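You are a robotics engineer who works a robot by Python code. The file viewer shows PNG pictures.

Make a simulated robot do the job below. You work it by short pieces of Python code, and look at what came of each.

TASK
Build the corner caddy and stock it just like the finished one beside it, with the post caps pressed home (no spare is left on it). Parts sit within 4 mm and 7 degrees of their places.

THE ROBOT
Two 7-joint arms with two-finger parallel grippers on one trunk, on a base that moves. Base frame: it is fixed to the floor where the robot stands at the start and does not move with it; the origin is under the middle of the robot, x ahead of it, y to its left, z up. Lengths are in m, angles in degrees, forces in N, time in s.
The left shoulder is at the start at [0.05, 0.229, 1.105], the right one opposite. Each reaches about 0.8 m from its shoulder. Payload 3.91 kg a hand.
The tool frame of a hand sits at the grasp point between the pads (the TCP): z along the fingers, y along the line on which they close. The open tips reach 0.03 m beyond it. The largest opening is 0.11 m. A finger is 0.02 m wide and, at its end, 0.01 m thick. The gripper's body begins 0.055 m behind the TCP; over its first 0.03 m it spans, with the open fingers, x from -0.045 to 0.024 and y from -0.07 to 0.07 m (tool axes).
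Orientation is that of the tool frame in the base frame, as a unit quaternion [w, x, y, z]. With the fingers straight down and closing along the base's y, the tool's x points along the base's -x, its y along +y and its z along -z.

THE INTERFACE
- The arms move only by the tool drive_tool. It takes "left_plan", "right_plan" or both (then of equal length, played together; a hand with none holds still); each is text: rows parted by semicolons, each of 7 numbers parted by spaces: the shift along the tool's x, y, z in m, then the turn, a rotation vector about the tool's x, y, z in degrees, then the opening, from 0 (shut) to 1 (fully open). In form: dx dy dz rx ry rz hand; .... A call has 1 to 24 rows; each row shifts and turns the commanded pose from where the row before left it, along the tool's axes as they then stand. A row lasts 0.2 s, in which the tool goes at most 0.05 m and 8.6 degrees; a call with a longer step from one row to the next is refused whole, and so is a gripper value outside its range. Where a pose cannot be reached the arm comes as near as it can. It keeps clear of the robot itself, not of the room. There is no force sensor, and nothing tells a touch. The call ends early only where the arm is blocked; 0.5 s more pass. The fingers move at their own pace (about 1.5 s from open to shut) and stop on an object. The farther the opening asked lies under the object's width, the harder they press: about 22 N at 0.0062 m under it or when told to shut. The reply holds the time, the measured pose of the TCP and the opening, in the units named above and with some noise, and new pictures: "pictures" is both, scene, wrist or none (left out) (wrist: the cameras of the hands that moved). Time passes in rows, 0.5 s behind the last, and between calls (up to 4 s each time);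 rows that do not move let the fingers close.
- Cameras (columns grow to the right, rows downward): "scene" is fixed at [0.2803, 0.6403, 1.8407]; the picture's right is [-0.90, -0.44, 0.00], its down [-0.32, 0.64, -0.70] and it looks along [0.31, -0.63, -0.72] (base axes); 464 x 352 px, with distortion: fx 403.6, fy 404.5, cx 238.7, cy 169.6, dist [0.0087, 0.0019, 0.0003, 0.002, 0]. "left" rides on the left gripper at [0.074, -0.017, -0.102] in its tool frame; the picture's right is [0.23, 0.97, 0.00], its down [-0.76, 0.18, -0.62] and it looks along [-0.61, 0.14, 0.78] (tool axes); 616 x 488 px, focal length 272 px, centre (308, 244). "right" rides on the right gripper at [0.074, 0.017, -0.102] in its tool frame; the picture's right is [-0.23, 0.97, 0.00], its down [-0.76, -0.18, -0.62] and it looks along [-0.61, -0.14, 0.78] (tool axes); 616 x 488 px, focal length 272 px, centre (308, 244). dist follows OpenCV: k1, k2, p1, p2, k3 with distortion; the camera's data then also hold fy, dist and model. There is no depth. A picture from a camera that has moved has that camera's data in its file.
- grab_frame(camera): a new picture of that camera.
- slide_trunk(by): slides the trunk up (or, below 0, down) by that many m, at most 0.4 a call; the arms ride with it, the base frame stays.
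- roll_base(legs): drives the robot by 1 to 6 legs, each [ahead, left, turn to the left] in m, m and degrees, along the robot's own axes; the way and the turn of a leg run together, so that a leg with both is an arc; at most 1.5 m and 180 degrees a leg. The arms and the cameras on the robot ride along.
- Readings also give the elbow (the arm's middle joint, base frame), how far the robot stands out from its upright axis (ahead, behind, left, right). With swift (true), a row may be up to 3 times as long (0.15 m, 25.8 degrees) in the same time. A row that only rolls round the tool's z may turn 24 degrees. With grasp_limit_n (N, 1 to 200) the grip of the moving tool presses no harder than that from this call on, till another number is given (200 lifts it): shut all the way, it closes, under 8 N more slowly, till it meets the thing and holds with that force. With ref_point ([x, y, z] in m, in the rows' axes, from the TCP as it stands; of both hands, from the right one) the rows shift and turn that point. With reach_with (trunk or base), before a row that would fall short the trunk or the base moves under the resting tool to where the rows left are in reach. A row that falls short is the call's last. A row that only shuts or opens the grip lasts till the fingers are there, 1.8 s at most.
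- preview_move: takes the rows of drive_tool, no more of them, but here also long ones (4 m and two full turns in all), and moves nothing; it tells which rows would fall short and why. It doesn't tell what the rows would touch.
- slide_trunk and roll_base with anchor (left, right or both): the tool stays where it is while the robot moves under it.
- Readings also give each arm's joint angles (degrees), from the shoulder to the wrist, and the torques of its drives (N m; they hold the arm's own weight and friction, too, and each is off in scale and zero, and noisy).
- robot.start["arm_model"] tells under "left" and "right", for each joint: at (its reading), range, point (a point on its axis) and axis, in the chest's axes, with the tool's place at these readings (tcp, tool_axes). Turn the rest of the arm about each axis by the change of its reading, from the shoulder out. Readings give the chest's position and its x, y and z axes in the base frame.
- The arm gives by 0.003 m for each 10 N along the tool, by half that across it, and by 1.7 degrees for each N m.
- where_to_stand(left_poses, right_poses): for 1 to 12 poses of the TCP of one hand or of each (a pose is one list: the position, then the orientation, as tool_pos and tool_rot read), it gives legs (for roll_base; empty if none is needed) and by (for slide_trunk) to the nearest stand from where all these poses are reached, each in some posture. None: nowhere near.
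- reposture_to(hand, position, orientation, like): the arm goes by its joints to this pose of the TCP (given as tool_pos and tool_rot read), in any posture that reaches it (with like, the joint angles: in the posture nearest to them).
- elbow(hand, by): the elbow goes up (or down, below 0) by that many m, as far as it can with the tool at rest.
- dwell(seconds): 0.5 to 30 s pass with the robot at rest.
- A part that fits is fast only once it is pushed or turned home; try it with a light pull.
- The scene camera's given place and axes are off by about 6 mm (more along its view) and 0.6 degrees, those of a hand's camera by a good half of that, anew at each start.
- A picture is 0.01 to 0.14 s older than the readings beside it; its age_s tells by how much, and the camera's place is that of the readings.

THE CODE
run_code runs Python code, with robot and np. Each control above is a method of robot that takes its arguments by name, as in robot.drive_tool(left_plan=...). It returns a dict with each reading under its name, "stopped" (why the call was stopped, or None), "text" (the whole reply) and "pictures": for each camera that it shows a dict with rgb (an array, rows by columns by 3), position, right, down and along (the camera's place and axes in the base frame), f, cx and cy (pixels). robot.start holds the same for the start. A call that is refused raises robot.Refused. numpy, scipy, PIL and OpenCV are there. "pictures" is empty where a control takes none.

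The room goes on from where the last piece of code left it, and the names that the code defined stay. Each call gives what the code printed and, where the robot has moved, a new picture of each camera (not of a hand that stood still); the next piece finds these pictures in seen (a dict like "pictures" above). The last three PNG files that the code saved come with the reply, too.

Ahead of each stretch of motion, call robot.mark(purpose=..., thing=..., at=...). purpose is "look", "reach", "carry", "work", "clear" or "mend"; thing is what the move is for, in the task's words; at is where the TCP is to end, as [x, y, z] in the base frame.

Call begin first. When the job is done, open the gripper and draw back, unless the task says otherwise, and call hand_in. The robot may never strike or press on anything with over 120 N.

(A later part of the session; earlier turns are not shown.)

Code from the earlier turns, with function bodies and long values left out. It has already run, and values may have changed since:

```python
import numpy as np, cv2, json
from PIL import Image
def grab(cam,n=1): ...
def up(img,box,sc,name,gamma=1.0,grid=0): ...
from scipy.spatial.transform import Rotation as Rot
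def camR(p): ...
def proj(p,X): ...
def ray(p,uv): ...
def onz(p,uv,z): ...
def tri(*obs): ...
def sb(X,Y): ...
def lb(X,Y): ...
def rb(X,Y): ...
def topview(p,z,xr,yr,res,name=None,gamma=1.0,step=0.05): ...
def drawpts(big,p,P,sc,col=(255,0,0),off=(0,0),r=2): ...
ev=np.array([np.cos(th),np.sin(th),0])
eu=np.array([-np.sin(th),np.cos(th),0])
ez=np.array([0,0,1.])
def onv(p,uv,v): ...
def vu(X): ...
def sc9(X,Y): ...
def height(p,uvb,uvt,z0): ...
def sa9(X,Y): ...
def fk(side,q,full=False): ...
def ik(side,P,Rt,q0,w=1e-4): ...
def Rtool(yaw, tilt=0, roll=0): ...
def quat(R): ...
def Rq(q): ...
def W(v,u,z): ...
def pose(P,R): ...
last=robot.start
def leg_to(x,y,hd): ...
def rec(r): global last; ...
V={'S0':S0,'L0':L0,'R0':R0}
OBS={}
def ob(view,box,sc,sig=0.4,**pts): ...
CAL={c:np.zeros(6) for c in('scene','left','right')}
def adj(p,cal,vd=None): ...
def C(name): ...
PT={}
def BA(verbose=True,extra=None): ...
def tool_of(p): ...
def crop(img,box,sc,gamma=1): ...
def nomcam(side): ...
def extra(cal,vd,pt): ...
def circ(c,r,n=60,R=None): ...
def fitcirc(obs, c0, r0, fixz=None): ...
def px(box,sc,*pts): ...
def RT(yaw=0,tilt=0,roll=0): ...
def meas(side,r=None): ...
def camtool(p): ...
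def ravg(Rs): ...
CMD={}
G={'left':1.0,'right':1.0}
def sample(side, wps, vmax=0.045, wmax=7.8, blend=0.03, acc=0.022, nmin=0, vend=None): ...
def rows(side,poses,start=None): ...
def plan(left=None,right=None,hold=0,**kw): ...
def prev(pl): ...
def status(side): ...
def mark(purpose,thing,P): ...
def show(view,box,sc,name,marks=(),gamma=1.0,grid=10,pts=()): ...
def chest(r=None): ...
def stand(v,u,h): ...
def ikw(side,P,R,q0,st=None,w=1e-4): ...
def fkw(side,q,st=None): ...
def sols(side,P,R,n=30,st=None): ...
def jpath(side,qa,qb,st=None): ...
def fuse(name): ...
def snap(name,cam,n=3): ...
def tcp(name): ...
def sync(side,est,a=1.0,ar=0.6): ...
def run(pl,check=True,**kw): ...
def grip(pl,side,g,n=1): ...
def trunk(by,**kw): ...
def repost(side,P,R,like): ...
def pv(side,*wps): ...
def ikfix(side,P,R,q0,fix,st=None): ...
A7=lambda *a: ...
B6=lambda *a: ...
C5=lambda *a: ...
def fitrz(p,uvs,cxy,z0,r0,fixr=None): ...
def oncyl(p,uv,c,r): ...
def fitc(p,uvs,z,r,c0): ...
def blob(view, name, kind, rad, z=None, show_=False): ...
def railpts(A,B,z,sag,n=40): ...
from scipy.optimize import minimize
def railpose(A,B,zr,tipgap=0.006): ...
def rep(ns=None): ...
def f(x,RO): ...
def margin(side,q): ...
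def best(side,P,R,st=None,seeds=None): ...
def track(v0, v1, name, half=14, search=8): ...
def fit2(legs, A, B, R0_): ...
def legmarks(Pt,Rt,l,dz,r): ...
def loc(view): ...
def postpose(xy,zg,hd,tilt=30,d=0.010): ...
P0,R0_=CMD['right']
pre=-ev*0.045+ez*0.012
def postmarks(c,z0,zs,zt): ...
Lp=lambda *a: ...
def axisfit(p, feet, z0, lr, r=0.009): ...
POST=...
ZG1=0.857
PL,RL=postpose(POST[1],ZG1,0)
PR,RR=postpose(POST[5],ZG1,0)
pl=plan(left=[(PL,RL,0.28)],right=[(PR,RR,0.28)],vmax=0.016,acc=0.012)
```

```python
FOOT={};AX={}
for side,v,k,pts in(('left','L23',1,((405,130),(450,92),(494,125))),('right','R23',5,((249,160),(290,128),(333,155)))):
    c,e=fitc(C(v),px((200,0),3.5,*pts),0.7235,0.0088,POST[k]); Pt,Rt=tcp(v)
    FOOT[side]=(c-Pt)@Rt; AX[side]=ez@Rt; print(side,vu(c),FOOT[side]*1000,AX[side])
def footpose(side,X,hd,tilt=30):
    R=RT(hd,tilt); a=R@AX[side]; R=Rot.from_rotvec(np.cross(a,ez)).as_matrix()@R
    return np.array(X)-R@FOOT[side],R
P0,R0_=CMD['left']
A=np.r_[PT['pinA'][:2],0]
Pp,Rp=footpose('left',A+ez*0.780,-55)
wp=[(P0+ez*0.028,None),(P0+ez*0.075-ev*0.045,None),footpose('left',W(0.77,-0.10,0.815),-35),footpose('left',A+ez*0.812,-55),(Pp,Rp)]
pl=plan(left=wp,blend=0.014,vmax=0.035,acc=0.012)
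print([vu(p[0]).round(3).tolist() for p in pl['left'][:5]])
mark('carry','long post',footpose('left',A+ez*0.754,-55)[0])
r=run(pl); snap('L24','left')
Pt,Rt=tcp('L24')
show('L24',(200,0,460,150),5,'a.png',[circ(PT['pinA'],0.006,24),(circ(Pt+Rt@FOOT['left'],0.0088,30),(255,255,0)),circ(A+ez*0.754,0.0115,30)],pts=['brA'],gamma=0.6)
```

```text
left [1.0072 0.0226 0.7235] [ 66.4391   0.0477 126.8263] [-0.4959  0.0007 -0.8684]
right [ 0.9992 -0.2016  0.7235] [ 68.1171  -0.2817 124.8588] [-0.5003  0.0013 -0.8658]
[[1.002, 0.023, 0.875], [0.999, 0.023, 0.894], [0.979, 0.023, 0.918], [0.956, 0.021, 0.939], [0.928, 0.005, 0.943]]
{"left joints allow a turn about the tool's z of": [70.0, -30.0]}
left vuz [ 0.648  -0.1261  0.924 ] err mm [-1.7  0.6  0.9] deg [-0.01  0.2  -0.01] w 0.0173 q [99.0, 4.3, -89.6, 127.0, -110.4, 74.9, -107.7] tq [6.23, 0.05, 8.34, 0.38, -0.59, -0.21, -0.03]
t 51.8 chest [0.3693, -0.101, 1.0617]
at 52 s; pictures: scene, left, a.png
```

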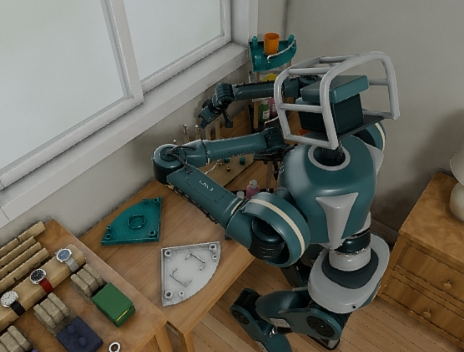

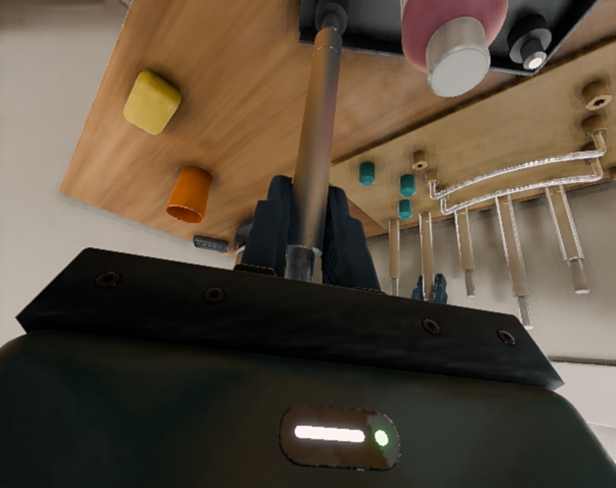

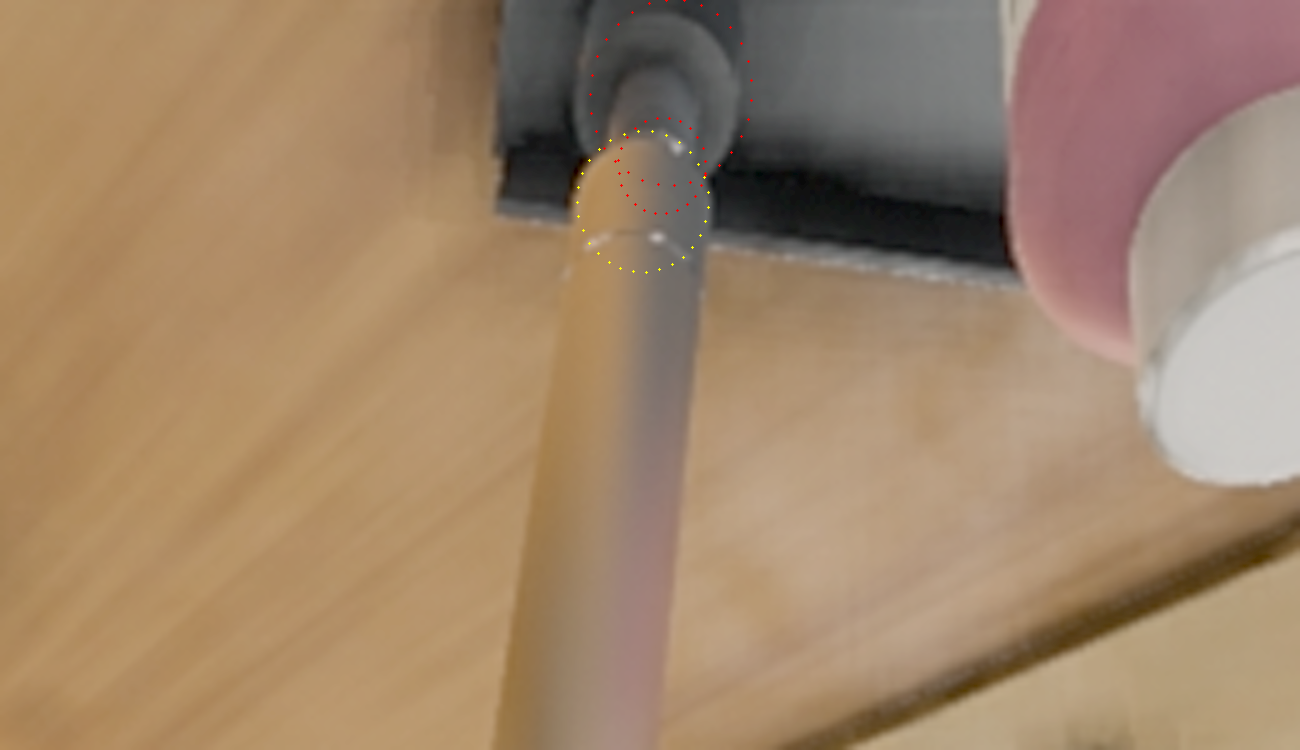

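```python
def bosses():
    for k in 'ABC': PT['boss'+k]=PT['pin'+k]-ez*0.0153
bosses(); print(PT['pinA'],PT['bossA'])
p=C('L24')
c,e=fitc(p,px((200,0),5,(577,100),(590,50),(625,19),(665,13),(710,32),(736,80),(730,140)),PT['bossA'][2],0.0115,PT['bossA']); print(vu(c-PT['bossA'])*1000,e)
OBS[('L24','bossA')]=(proj(p,c)[0],0.3)
OBS[('L24','pinC')]=(blob('L24','pinC','bright',0.009),0.5)
up(V['L24']['rgb'],(490,0,616,150),7,'b.png',0.7,10)
Pt,Rt=loc('L24')
ft,e=fitc(C('L24'),px((200,0),5,(575,195),(590,162),(620,140),(650,135),(700,170),(710,200)),(Pt+Rt@FOOT['left'])[2],0.0088,A)
print('foot-pin',vu(Pt+Rt@FOOT['left']-PT['pinA'])*1000,vu(ft-PT['pinA'])*1000,'axis',vu(Rt@AX['left']))
```

```text
[ 0.6089 -0.2691  0.77  ] [ 0.6089 -0.2691  0.7547]
[-0.5365 -2.112   0.    ] 0.11977393913033355
L24 shift [ 0.7  1.4 -1.1] res {'bossA': 0.3, 'pinC': 0.7}
foot-pin [-1.4193  1.0249  9.2875] [-1.1662  0.718   9.2875] axis [ 0.0028 -0.0003  1.    ]
at 52 s; pictures: b.png
```

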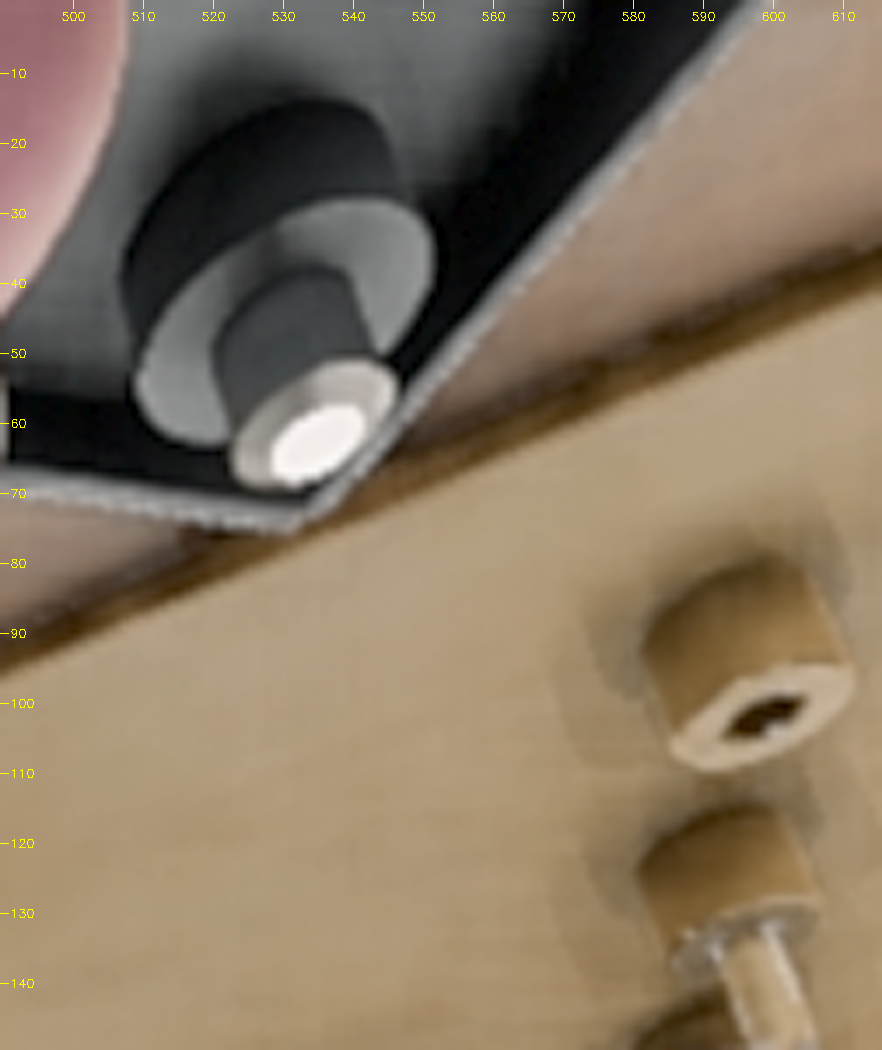

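```python
def seatpost(side,view,pin,zseat,over=0.004,foot=None,ztop=None):
    Pt,Rt=tcp(view); sync(side,(Pt,Rt),1.0,0.8)
    P0,R0_=CMD[side]; f=FOOT[side] if foot is None else (foot-Pt)@Rt
    X=np.r_[pin[:2],0]; ztop=ztop or zseat+0.020
    wp=[(X+ez*ztop-R0_@f,None),(X+ez*(zseat-over)-R0_@f,None)]
    mark('work','post',wp[-1][0]+ez*over)
    return run(plan(**{side:wp},vmax=0.007,acc=0.005,blend=0.002)),f
r,f_=seatpost('left','L24',PT['pinA'],PT['bossA'][2],foot=(ft+Pt+Rt@FOOT['left'])/2)
snap('L25','left'); Pt,Rt=tcp('L25'); print('foot z',(Pt+Rt@f_)[2],vu(Pt-CMD['left'][0])*1000)
Image.fromarray(np.hstack([crop(V[n]['rgb'],(260,0,380,290),3.5,0.6) for n in('L23','L24','L25')])).save('a.png')
```

```text
{"left joints allow a turn about the tool's z of": [100.0, -310.0]}
left vuz [ 0.6514 -0.1282  0.896 ] err mm [ 1.5 -1.5  2.2] deg [-0.03  0.07 -0.05] w 0.0173 q [96.3, 3.7, -93.9, 126.7, -115.6, 73.2, -106.6] tq [6.03, 0.0, 7.63, 0.56, -0.24, -0.14, -0.11]
t 53.3 chest [0.3692, -0.101, 1.0618]
foot z 0.7531616741653488 [ 1.2974 -1.9855  2.4727]
at 53 s; pictures: scene, left, a.png
```

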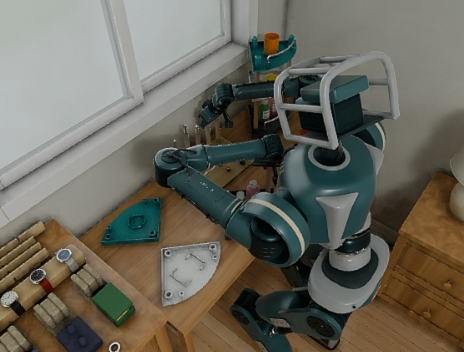

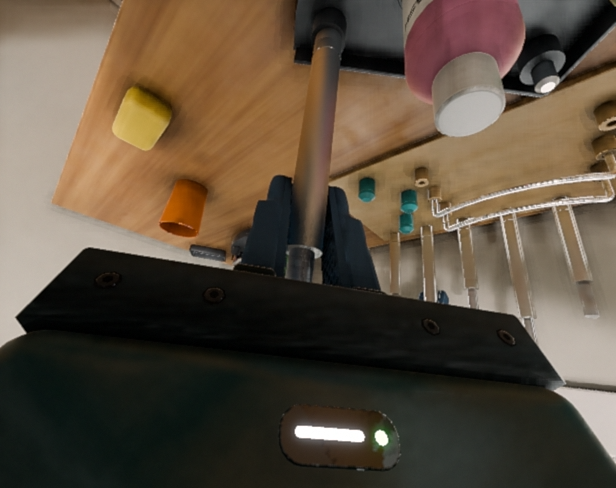

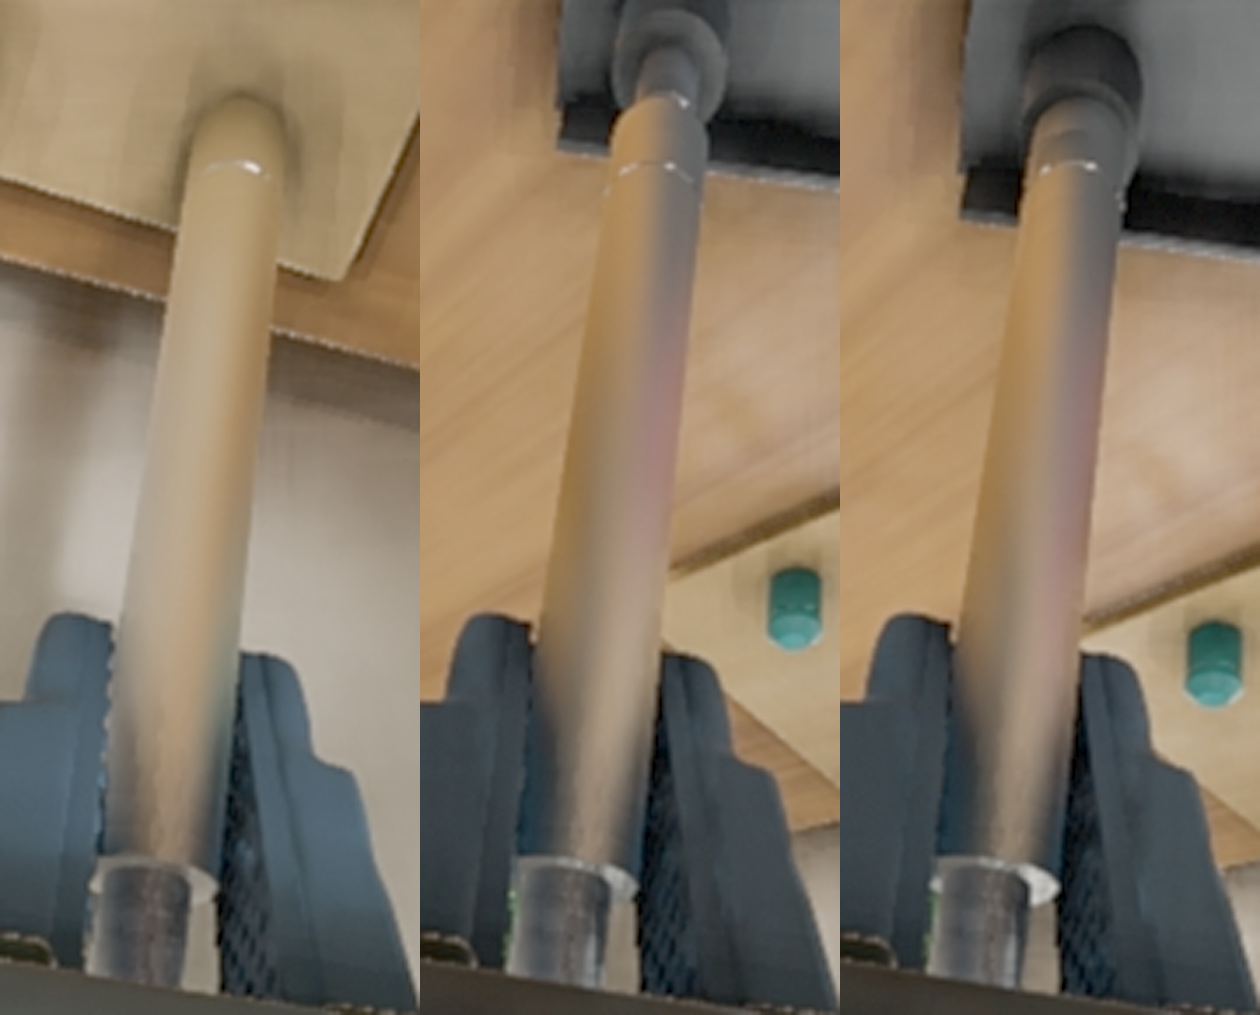

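```python
P0,R0_=CMD['left']
r=run(plan(left=[(P0-ez*0.004,None)],vmax=0.004,acc=0.004))
snap('L26','left'); Pt,Rt=tcp('L26'); print('foot z',(Pt+Rt@f_)[2],vu(Pt-CMD['left'][0])*1000)
Image.fromarray(np.hstack([crop(V[n]['rgb'],(285,0,365,80),8,0.5) for n in('L25','L26')])).save('a.png')
Image.fromarray(np.hstack([crop(V[n]['rgb'],(260,200,360,290),6,0.6) for n in('L25','L26')])).save('b.png')
```

```text
{"left joints allow a turn about the tool's z of": [110.0, -310.0]}
left vuz [ 0.651  -0.1278  0.8959] err mm [ 1.2 -1.2  6.1] deg [-0.12 -0.17 -0.08] w 0.0173 q [96.3, 3.8, -94.0, 126.9, -115.9, 73.2, -106.4] tq [3.94, -0.84, 2.79, 0.77, 0.31, -0.03, -0.1]
t 53.7 chest [0.3689, -0.1007, 1.0619]
foot z 0.7526892411813142 [ 0.7135 -1.6803  5.9867]
at 54 s; pictures: scene, a.png, b.png
```

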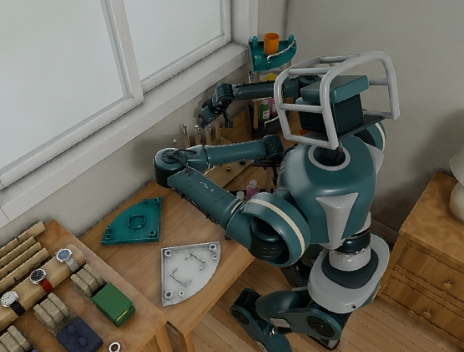

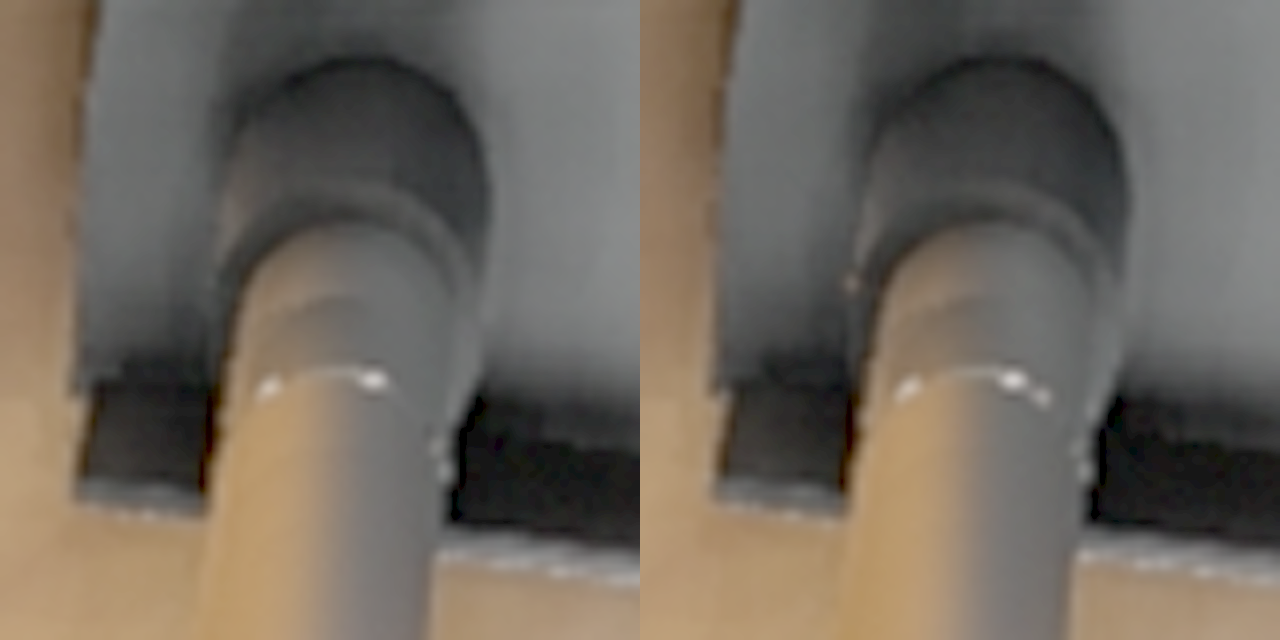

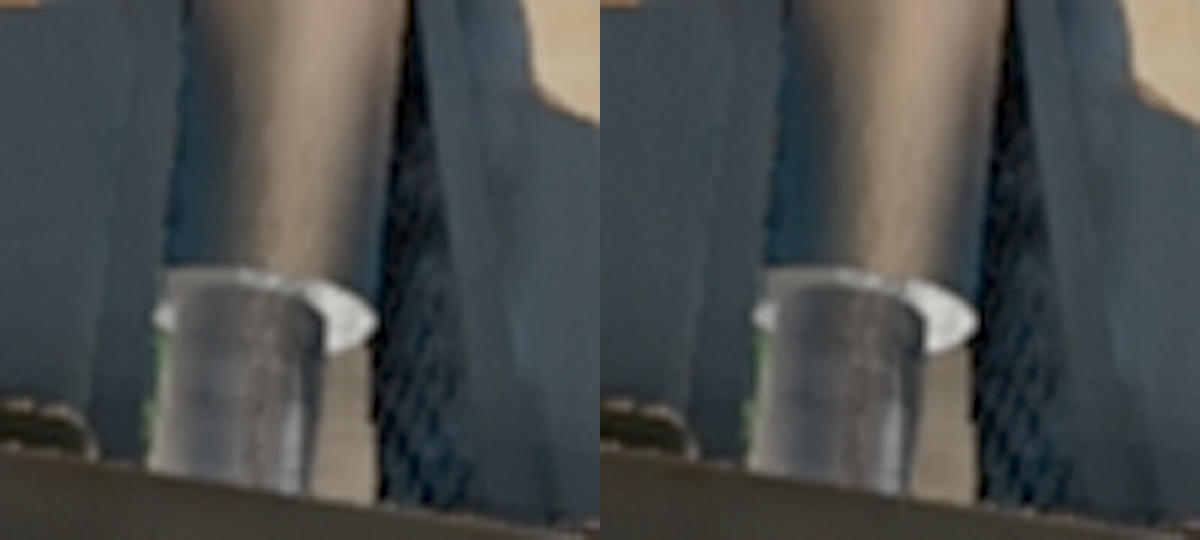

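```python
p=C('L1'); br=[onz(p,uv,0.7305) for uv in px((380,55),6,(433,268),(305,540),(812,357),(652,613))]
print([vu(b) for b in br]); WB=np.mean(br,0); print(vu(WB))
P0,R0_=CMD['left']; hd=np.cos(np.radians(-55))*ev+np.sin(np.radians(-55))*eu
CMD['right']=CMD['right']; sync('right',tcp('R23'),0.7,0.7)
Q0,S0_=CMD['right']
Bp=np.r_[PT['pinB'][:2],0]
G['left']=0.33
P1=P0+ez*0.007
save=dict(CMD); CMD['left']=(P1,R0_)
wl=[(P1-hd*0.042+ez*0.02,None,0.33),(W(0.66,0.1,0.95),RT(-20,12),0.7),(np.r_[WB[:2],0.87],RT(0),1.0)]
wr=[(Q0+ez*0.028,None),(Q0+ez*0.075-ev*0.045,None),footpose('right',W(0.80,0.04,0.818),30),footpose('right',Bp+ez*0.814,55),footpose('right',Bp+ez*0.780,55)]
a=sample('left',wl,vmax=0.04,blend=0.02,acc=0.015); b=sample('right',wr,blend=0.014,vmax=0.035,acc=0.012)
CMD.update(save)
a=[(P1,R0_,0.05),(P1,R0_,0.33)]+a; b=[(Q0,S0_,0.05)]*2+b
a+=[a[-1]]*(len(b)-len(a)); print(len(a),len(b))
for x,y in zip(a,b): print(vu(x[0]).round(2),vu(y[0]).round(2))
pl={'left':a,'right':b}; prev(pl)
```

```text
[array([0.6453, 0.2105, 0.7305]), array([0.709 , 0.2129, 0.7305]), array([0.6419, 0.3097, 0.7305]), array([0.7056, 0.3117, 0.7305])]
[0.6755 0.2612 0.7305]
21 21
[ 0.65 -0.13  0.9 ] [ 1.   -0.2   0.87]
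[ 0.65 -0.13  0.9 ] [ 1.   -0.2   0.87]
[ 0.64 -0.12  0.9 ] [ 1.   -0.2   0.88]
[ 0.63 -0.1   0.91] [ 0.99 -0.2   0.89]
[ 0.63 -0.07  0.92] [ 0.97 -0.2   0.92]
[ 0.64 -0.03  0.93] [ 0.95 -0.2   0.94]
[0.64 0.   0.93] [ 0.93 -0.17  0.94]
[0.65 0.04 0.94] [ 0.91 -0.14  0.95]
[0.66 0.08 0.95] [ 0.89 -0.11  0.95]
[0.66 0.11 0.94] [ 0.87 -0.08  0.95]
[0.66 0.14 0.93] [ 0.86 -0.05  0.95]
[0.67 0.18 0.91] [ 0.84 -0.03  0.95]
[0.67 0.21 0.9 ] [0.82 0.   0.96]
[0.67 0.24 0.88] [0.8  0.03 0.96]
[0.67 0.25 0.87] [0.77 0.04 0.96]
[0.68 0.26 0.87] [0.74 0.05 0.96]
[0.68 0.26 0.87] [0.71 0.06 0.96]
[0.68 0.26 0.87] [0.67 0.07 0.96]
[0.68 0.26 0.87] [0.66 0.07 0.95]
[0.68 0.26 0.87] [0.66 0.07 0.93]
[0.68 0.26 0.87] [0.66 0.07 0.92]
21 rows: left hand would fall short: row 5, 6, 7 (row 5: the arm would meet the robot's body; short by 0.007 m and 1.0 degrees; another posture of the arm reaches the last pose; with reach_with the robot looks for a place from which the rows are in reach)
at 54 s; pictures: scene
```

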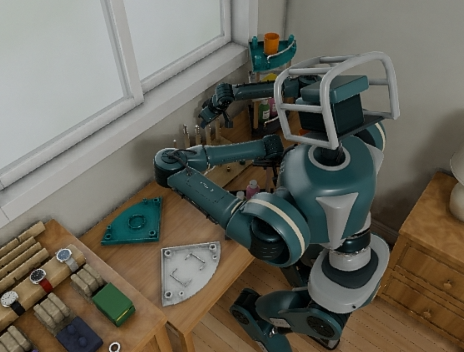

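```python
def withstart(side,start,wps,**kw):
    sv=CMD[side]; CMD[side]=start
    try: return sample(side,wps,**kw)
    finally: CMD[side]=sv
def pad(pl):
    n=max(len(x) for x in pl.values())
    for s in pl: pl[s]=pl[s]+[pl[s][-1]]*(n-len(pl[s]))
    return pl
wl=[(P1-hd*0.025+ez*0.055,RT(-55,24),0.36),(W(0.675,0.02,0.975),RT(-35,10),0.6),(np.r_[WB[:2],0.87],RT(0),1.0)]
a=[(P1,R0_,0.05),(P1,R0_,0.33)]+withstart('left',(P1,R0_),wl,vmax=0.042,blend=0.015,acc=0.015)
pl=pad({'left':a,'right':b})
mark('carry','long post',footpose('right',Bp+ez*0.754,55)[0])
r=run(pl); snap('R27','right'); snap('L27','left')
Pt,Rt=tcp('R27')
show('R27',(200,0,460,150),5,'a.png',[circ(PT['pinB'],0.006,24),(circ(Pt+Rt@FOOT['right'],0.0088,30),(255,255,0)),circ(PT['bossB'],0.0115,30)],pts=['brB'],gamma=0.6)
```

```text
{"left joints allow a turn about the tool's z of": [50.0, -290.0], "right joints allow a turn about the tool's z of": [120.0, -270.0]}
left vuz [0.678  0.2597 0.8728] err mm [ 2.5 -1.5  2.8] deg [ 0.13 -0.1  -0.36] w 0.1086 q [89.1, 78.4, -89.9, 138.9, -90.7, 89.7, -119.8] tq [3.36, -0.58, 6.27, 1.18, -0.07, -0.05, -0.09]
right vuz [0.6554 0.072  0.9215] err mm [-2.5 -0.6 -0.7] deg [ 0.28 -0.06 -0.06] w 0.0174 q [87.7, 8.3, -84.0, 130.0, 64.1, -83.4, 67.0] tq [9.86, -0.61, 6.43, 0.02, -0.49, 0.29, 0.09]
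t 58.7 chest [0.3684, -0.1003, 1.0659]
at 59 s; pictures: scene, right, left, a.png
```

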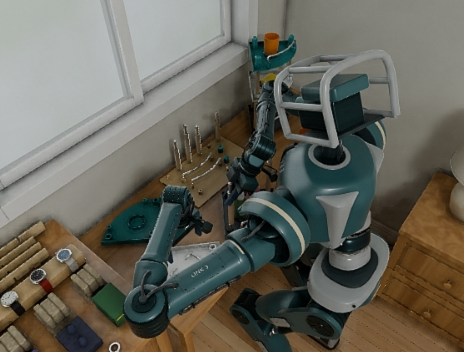

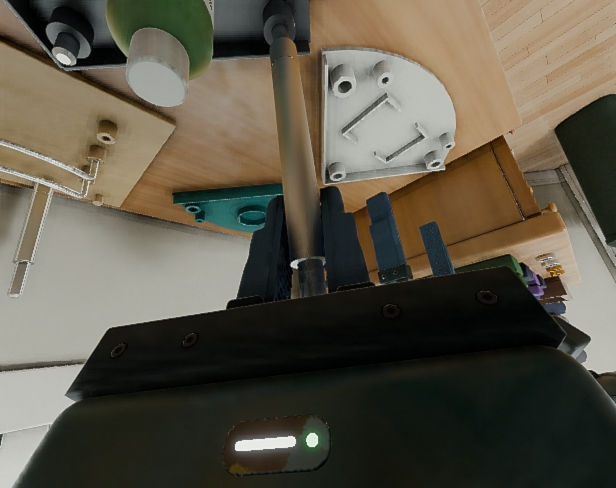

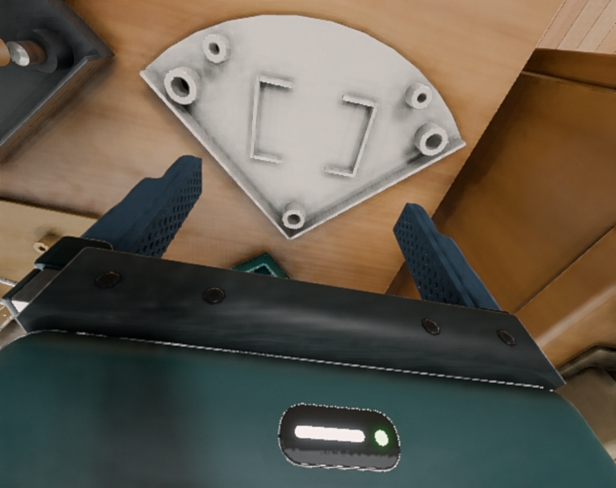

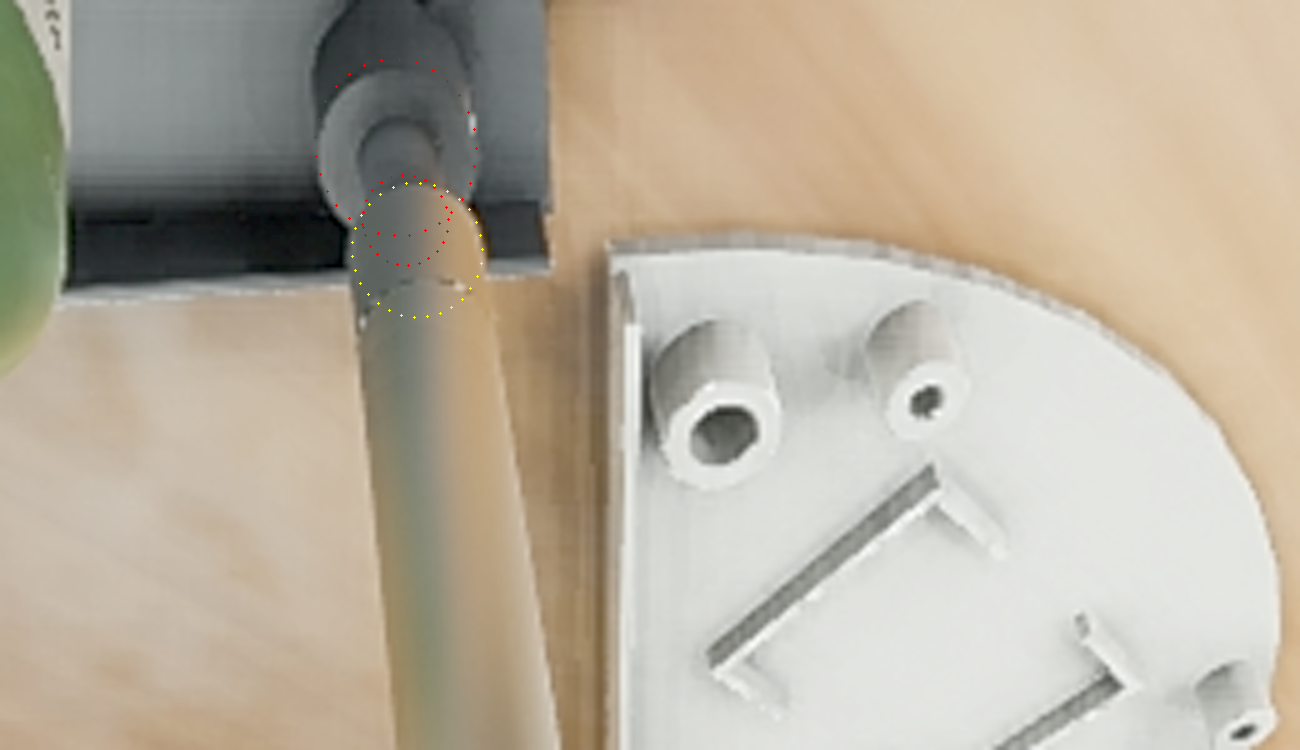

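```python
p=C('R27')
c,e=fitc(p,px((200,0),5,(318,150),(330,105),(360,77),(395,69),(440,82),(468,120),(477,160),(335,205)),PT['bossB'][2],0.0115,PT['bossB']); print(vu(c-PT['bossB'])*1000,e)
OBS[('R27','bossB')]=(proj(p,c)[0],0.3)
OBS[('R27','pinC')]=(blob('R27','pinC','bright',0.009),0.6)
ob('R27',(200,0),5,0.5,wA=(723,434),wrA=(926,401))
Pt,Rt=loc('R27')
ft,e=fitc(C('R27'),px((200,0),5,(349,245),(365,208),(415,184),(455,197),(480,230)),(Pt+Rt@FOOT['right'])[2],0.0088,Bp)
print('foot-pin',vu(Pt+Rt@FOOT['right']-PT['pinB'])*1000,vu(ft-PT['pinB'])*1000,'axis',vu(Rt@AX['right']))
if np.linalg.norm((ft-PT['pinB'])[:2])<0.004:
    r,f_=seatpost('right','R27',PT['pinB'],PT['bossB'][2],over=0.0065,foot=(ft+Pt+Rt@FOOT['right'])/2)
    snap('R28','right'); snap('L28','left'); Pt,Rt=tcp('R28'); print('foot z',(Pt+Rt@f_)[2],vu(Pt-CMD['right'][0])*1000)
    Image.fromarray(np.hstack([crop(V[n]['rgb'],(240,0,360,290),3.5,0.6) for n in('R23','R27','R28')])).save('a.png')
    Image.fromarray(np.hstack([crop(V[n]['rgb'],(0,10,100,100),6,0.6) for n in('L27','L28')])).save('b.png')
```

```text
[0.6635 0.8103 0.    ] 0.1229380646585328
R27 shift [-0.4 -0.3 -0.9] res {'bossB': 0.4, 'pinC': 1.1, 'wA': 0.3, 'wrA': 0.5}
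foot-pin [-2.5087 -0.8996  8.5983] [-2.3854 -1.0562  8.5983] axis [-0.0005 -0.0056  1.    ]
{"right joints allow a turn about the tool's z of": [130.0, -300.0]}
right vuz [0.6585 0.0727 0.8948] err mm [0.7 0.8 4.4] deg [-0.01 -0.24  0.06] w 0.0174 q [85.1, 8.6, -88.8, 129.5, 58.8, -80.9, 67.2] tq [8.14, 1.08, 3.53, 0.3, 0.35, -0.44, -0.1]
t 60.1 chest [0.3675, -0.1014, 1.0674]
foot z 0.7525753319065178 [0.6551 0.8751 4.316 ]
at 60 s; pictures: scene, right, a.png, b.png
```

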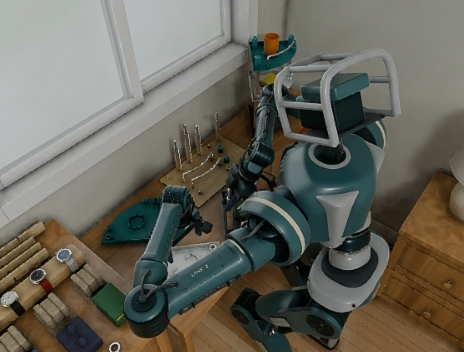

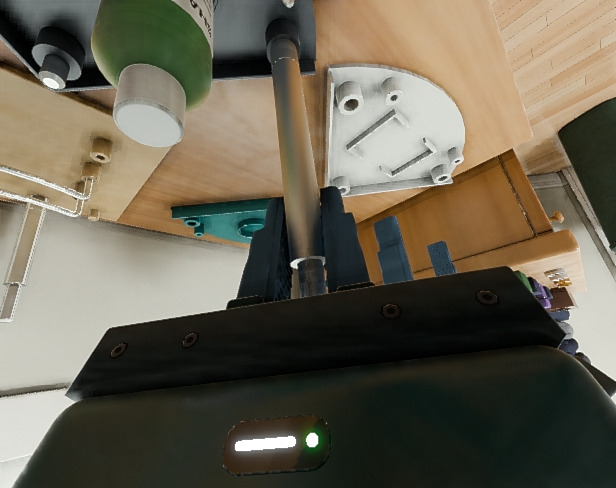

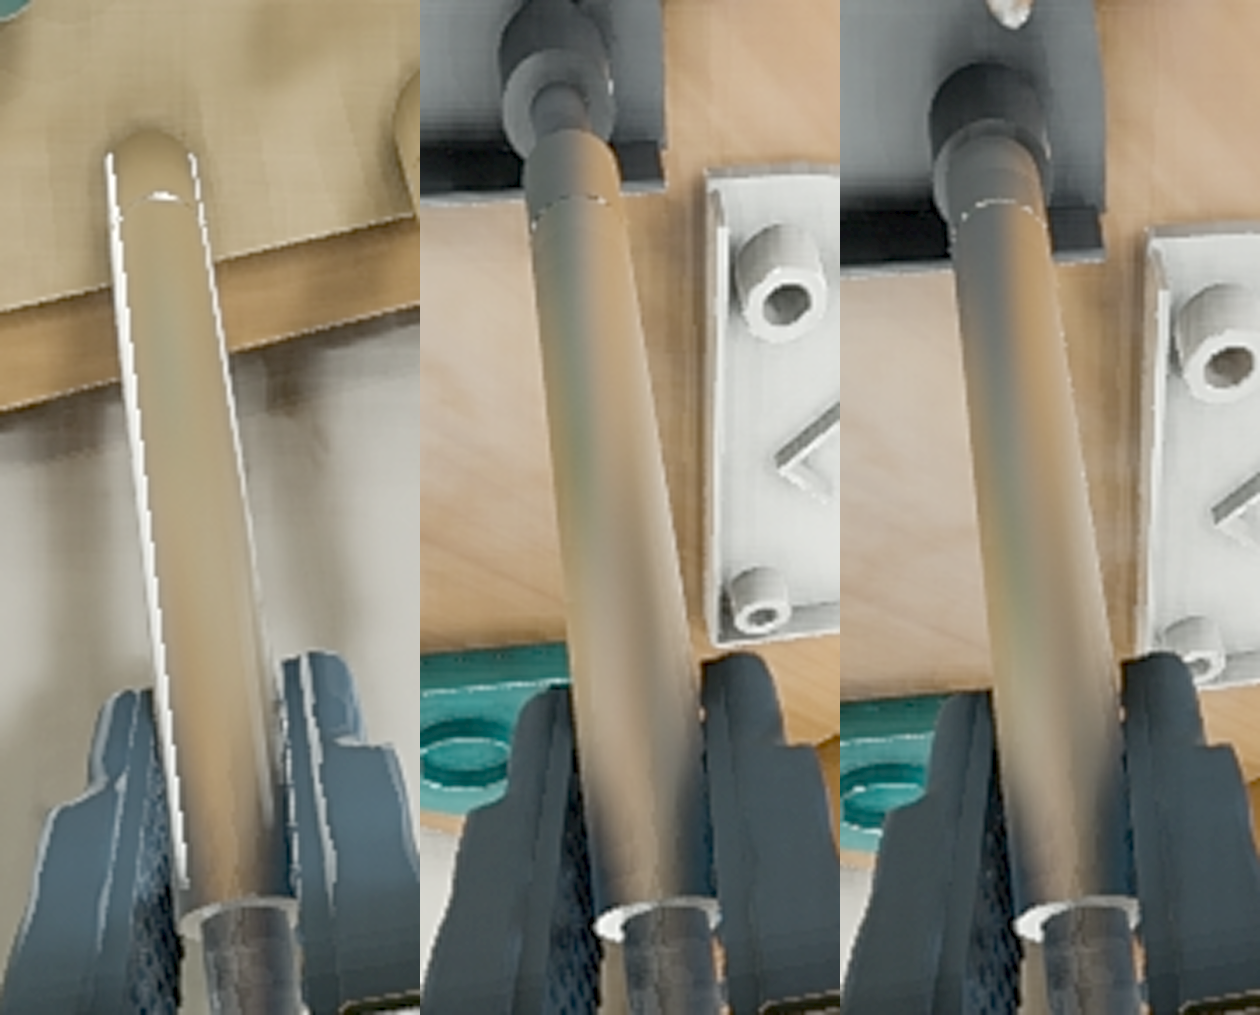

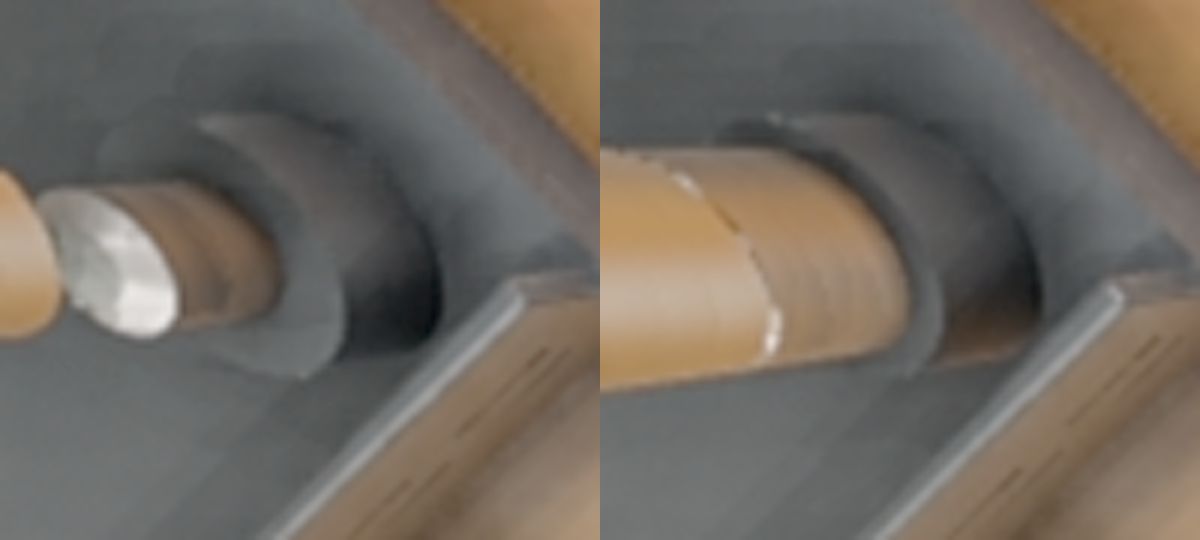

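```python
def hdir(h): return np.cos(np.radians(h))*ev+np.sin(np.radians(h))*eu
P0,R0_=CMD['right']; P1=P0+ez*0.005
PR,RR=postpose(POST[3],ZG1,0)
wr=[(P1-hdir(55)*0.025+ez*0.058,RT(55,24),0.36),(W(0.72,-0.01,0.975),RT(35,22),0.34),(W(0.85,-0.065,0.93),RT(12,28),0.34),(PR+pre,RR,0.34)]
a=[(P1,R0_,0.05),(P1,R0_,0.33)]+withstart('right',(P1,R0_),wr,vmax=0.042,blend=0.015,acc=0.015)
mark('reach','long post',PR)
r=run({'right':a}); snap('R29','right'); print(last['right_elbow'])
show('R29',(60,0,560,300),2.5,'b.png',sum([postmarks(POST[k],0.7235,0.8745 if k%2 else 0.834,0.913 if k%2 else 0.873) for k in(2,3,4,6)],[]),pts=['r3R','r3L','cap3'])
```

```text
{"right joints allow a turn about the tool's z of": [160.0, -250.0]}
right vuz [ 0.956  -0.0864  0.8794] err mm [2.5 2.9 1.7] deg [-0.17  0.15  0.22] w 0.0383 q [84.3, 23.7, -86.5, 90.2, 57.1, -79.5, 68.4] tq [14.67, 0.62, 7.11, 1.12, -0.45, 0.29, 0.09]
t 64.0 chest [0.3696, -0.1005, 1.0685]
[0.6298, -0.5, 1.0404]
at 64 s; pictures: scene, right, b.png
```

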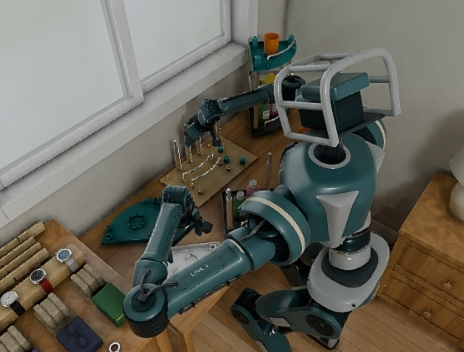

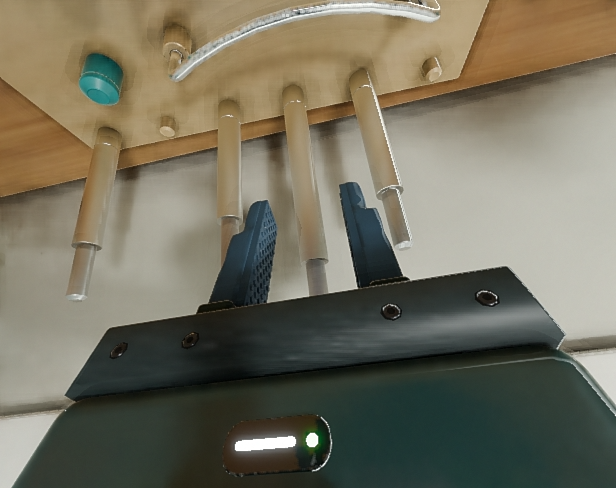

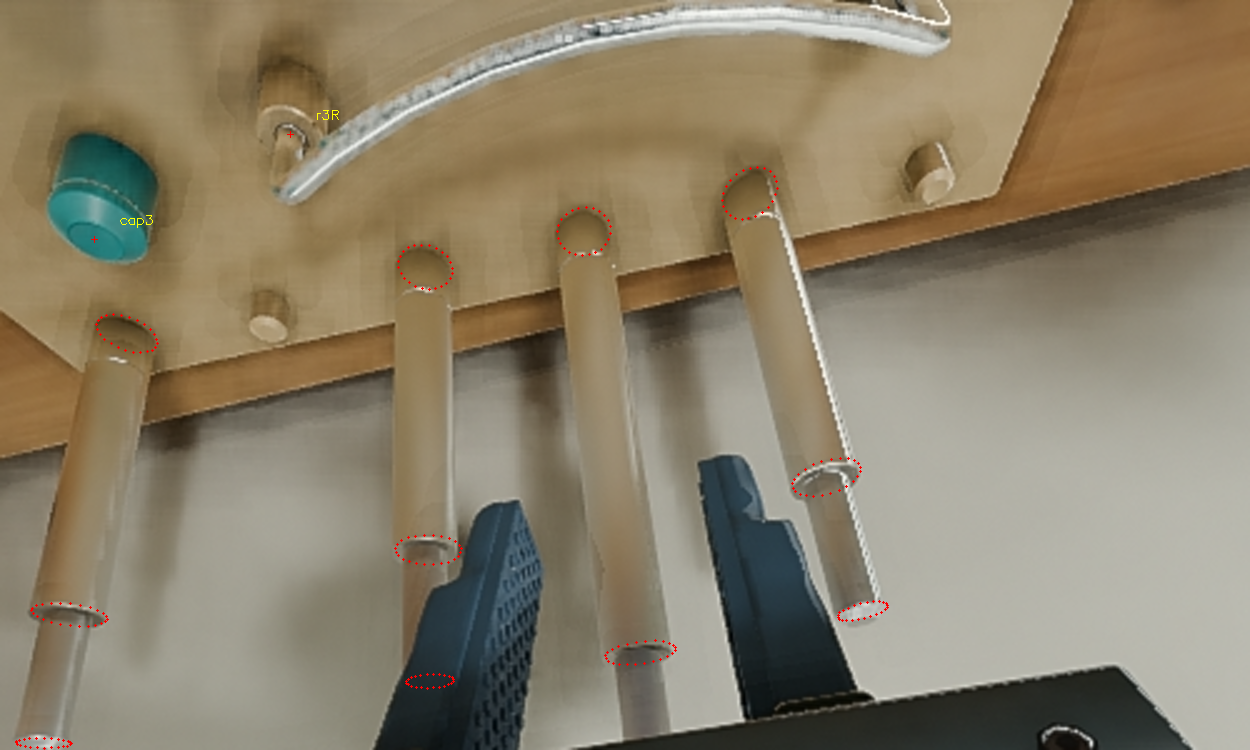

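```python
ob('R29',(60,0),2.5,0.5,r3R=(291,137),cap3=(95,242),p3s=(638,655))
Pt,Rt=loc('R29'); sync('right',(Pt,Rt),1.0,0.8)
pl=grip(plan(right=[(PR,RR,0.28)],vmax=0.016,acc=0.012),'right',0.05)
r=run(pl); snap('R30','right')
show('R30',(200,0,420,300),3.5,'b.png',postmarks(POST[3],0.7235,0.8745,0.915))
```

```text
R29 shift [-0.6  0.5  0.1] res {'r3R': 0.2, 'cap3': 0.1, 'p3s': 0.3}
{"right joints allow a turn about the tool's z of": [160.0, -240.0]}
right vuz [ 0.9977 -0.091   0.8671] err mm [-0.8 -1.7  1.4] deg [-0.09 -0.32  0.11] w 0.0172 q [82.8, 20.2, -86.1, 78.8, 56.7, -74.6, 61.8] tq [15.64, 0.66, 6.95, 1.17, -0.34, 0.26, 0.05]
t 65.8 chest [0.3696, -0.1005, 1.0685]
at 66 s; pictures: scene, right, b.png
```

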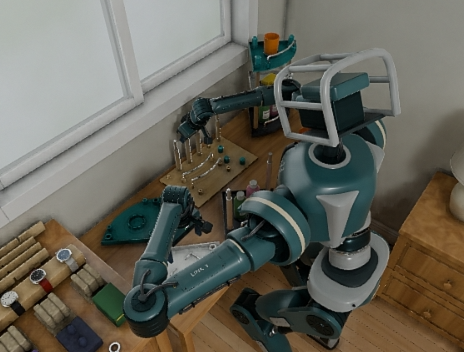

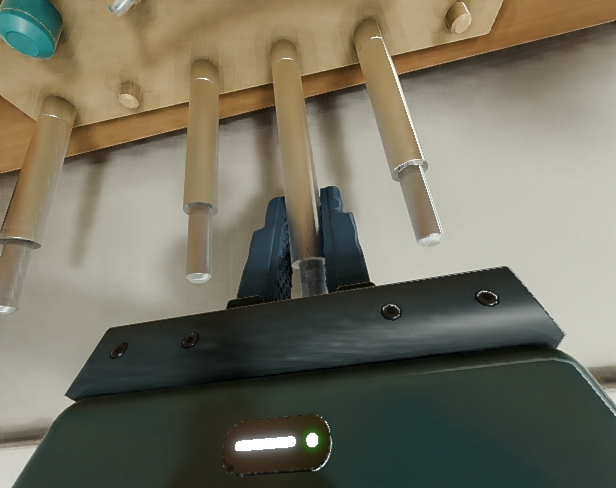

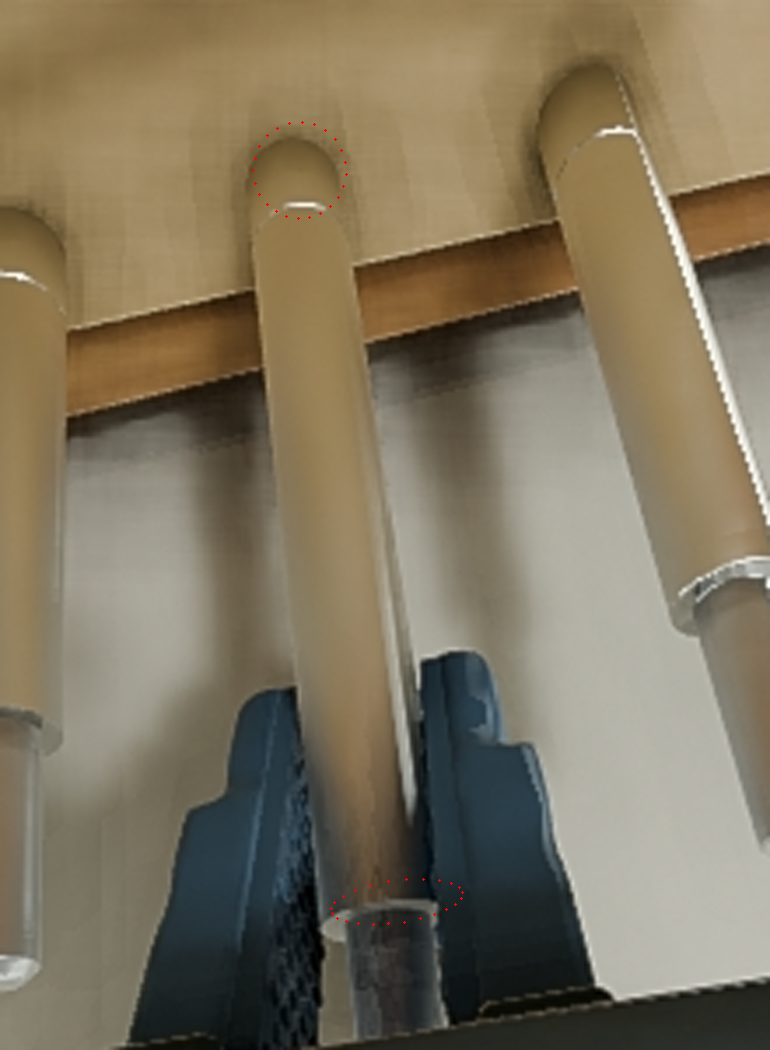

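```python
def toolcam(side): return adj(nomcam(side),CAL[side])
def inhand(view,foot,sh,Lg):
    side=V[view]['cam']; p=toolcam(side); ax=ez@V[view]['tool'][1]; Rz=Rot.align_vectors([ax],[ez])[0].as_matrix()
    def f(x):
        a=proj(p,circ(x,0.0088,720,Rz)); return np.r_[[np.linalg.norm(a-uv,axis=1).min() for uv in foot],proj(p,x+ax*Lg)[0]-sh]
    o=minimize(lambda x:(f(x/1000)**2).sum(),[67*Lg/0.151,0,10+116*Lg/0.151],method='Nelder-Mead',options=dict(xatol=0.01,fatol=1e-4,maxiter=2000))
    return o.x/1000,ax,f(o.x/1000).round(1)
Q=lambda *a:px((200,0),3.5,*a)
print(inhand('R23',Q((249,160),(290,128),(333,155)),Q((379,917))[0],0.151),FOOT['right'])
print(inhand('L23',Q((405,130),(450,92),(494,125)),Q((364,880))[0],0.151),FOOT['left'])
F,ax,e=inhand('R30',Q((251,175),(265,150),(295,138),(325,150),(338,172)),Q((379,920))[0],0.151); print(F,ax,e)
```

```text
(array([ 0.0684, -0.    ,  0.1235]), array([-0.5003,  0.0013, -0.8658]), array([ 0.1,  0.6,  0.5,  3.1, -0. ])) [ 0.0681 -0.0003  0.1249]
(array([0.0666, 0.    , 0.1252]), array([-0.4959,  0.0007, -0.8684]), array([ 0.1,  0.3,  0.2, -2. , -0.1])) [0.0664 0.     0.1268]
[ 0.0666 -0.0008  0.1255] [-0.5049 -0.0011 -0.8632] [ 0.9  0.6  0.2  0.7  0.8  1.8 -0.2]
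at 66 s; pictures: none, as the robot has not moved
```

```python
c,e=fitc(C('R30'),Q((251,175),(265,150),(295,138),(325,150),(338,172)),0.7235,0.0088,POST[3]); Pt,Rt=tcp('R30')
print((c-Pt)@Rt); FOOT['right']=((c-Pt)@Rt+F)/2; AX['right']=ax
P0,R0_=CMD['right']; Cp=np.r_[PT['pinC'][:2],0]
wp=[(P0+ez*0.028,None),(P0+ez*0.075-ev*0.045,None),footpose('right',Cp+ez*0.806,10),footpose('right',Cp+ez*0.780,10)]
mark('carry','long post',footpose('right',Cp+ez*0.754,10)[0])
r=run(plan(right=wp,blend=0.014,vmax=0.035,acc=0.012)); snap('R31','right')
Pt,Rt=tcp('R31')
show('R31',(160,0,420,150),5,'a.png',[circ(PT['pinC'],0.006,24),(circ(Pt+Rt@FOOT['right'],0.0088,30),(255,255,0)),circ(PT['bossC'],0.0115,30)],pts=['r1R','r1L','bdL'],gamma=0.6)
```

```text
[ 0.0665 -0.0003  0.1274]
{"right joints allow a turn about the tool's z of": [90.0, -280.0]}
right vuz [ 0.7476 -0.0335  0.9216] err mm [-2.3 -2.  -1.2] deg [-0.19 -0.21  0.05] w 0.0172 q [89.0, 21.0, -84.6, 129.2, 62.0, -98.4, 94.8] tq [11.02, 0.2, 6.36, 0.1, -0.52, 0.0, 0.06]
t 68.9 chest [0.3698, -0.1011, 1.0648]
at 69 s; pictures: scene, right, a.png
```

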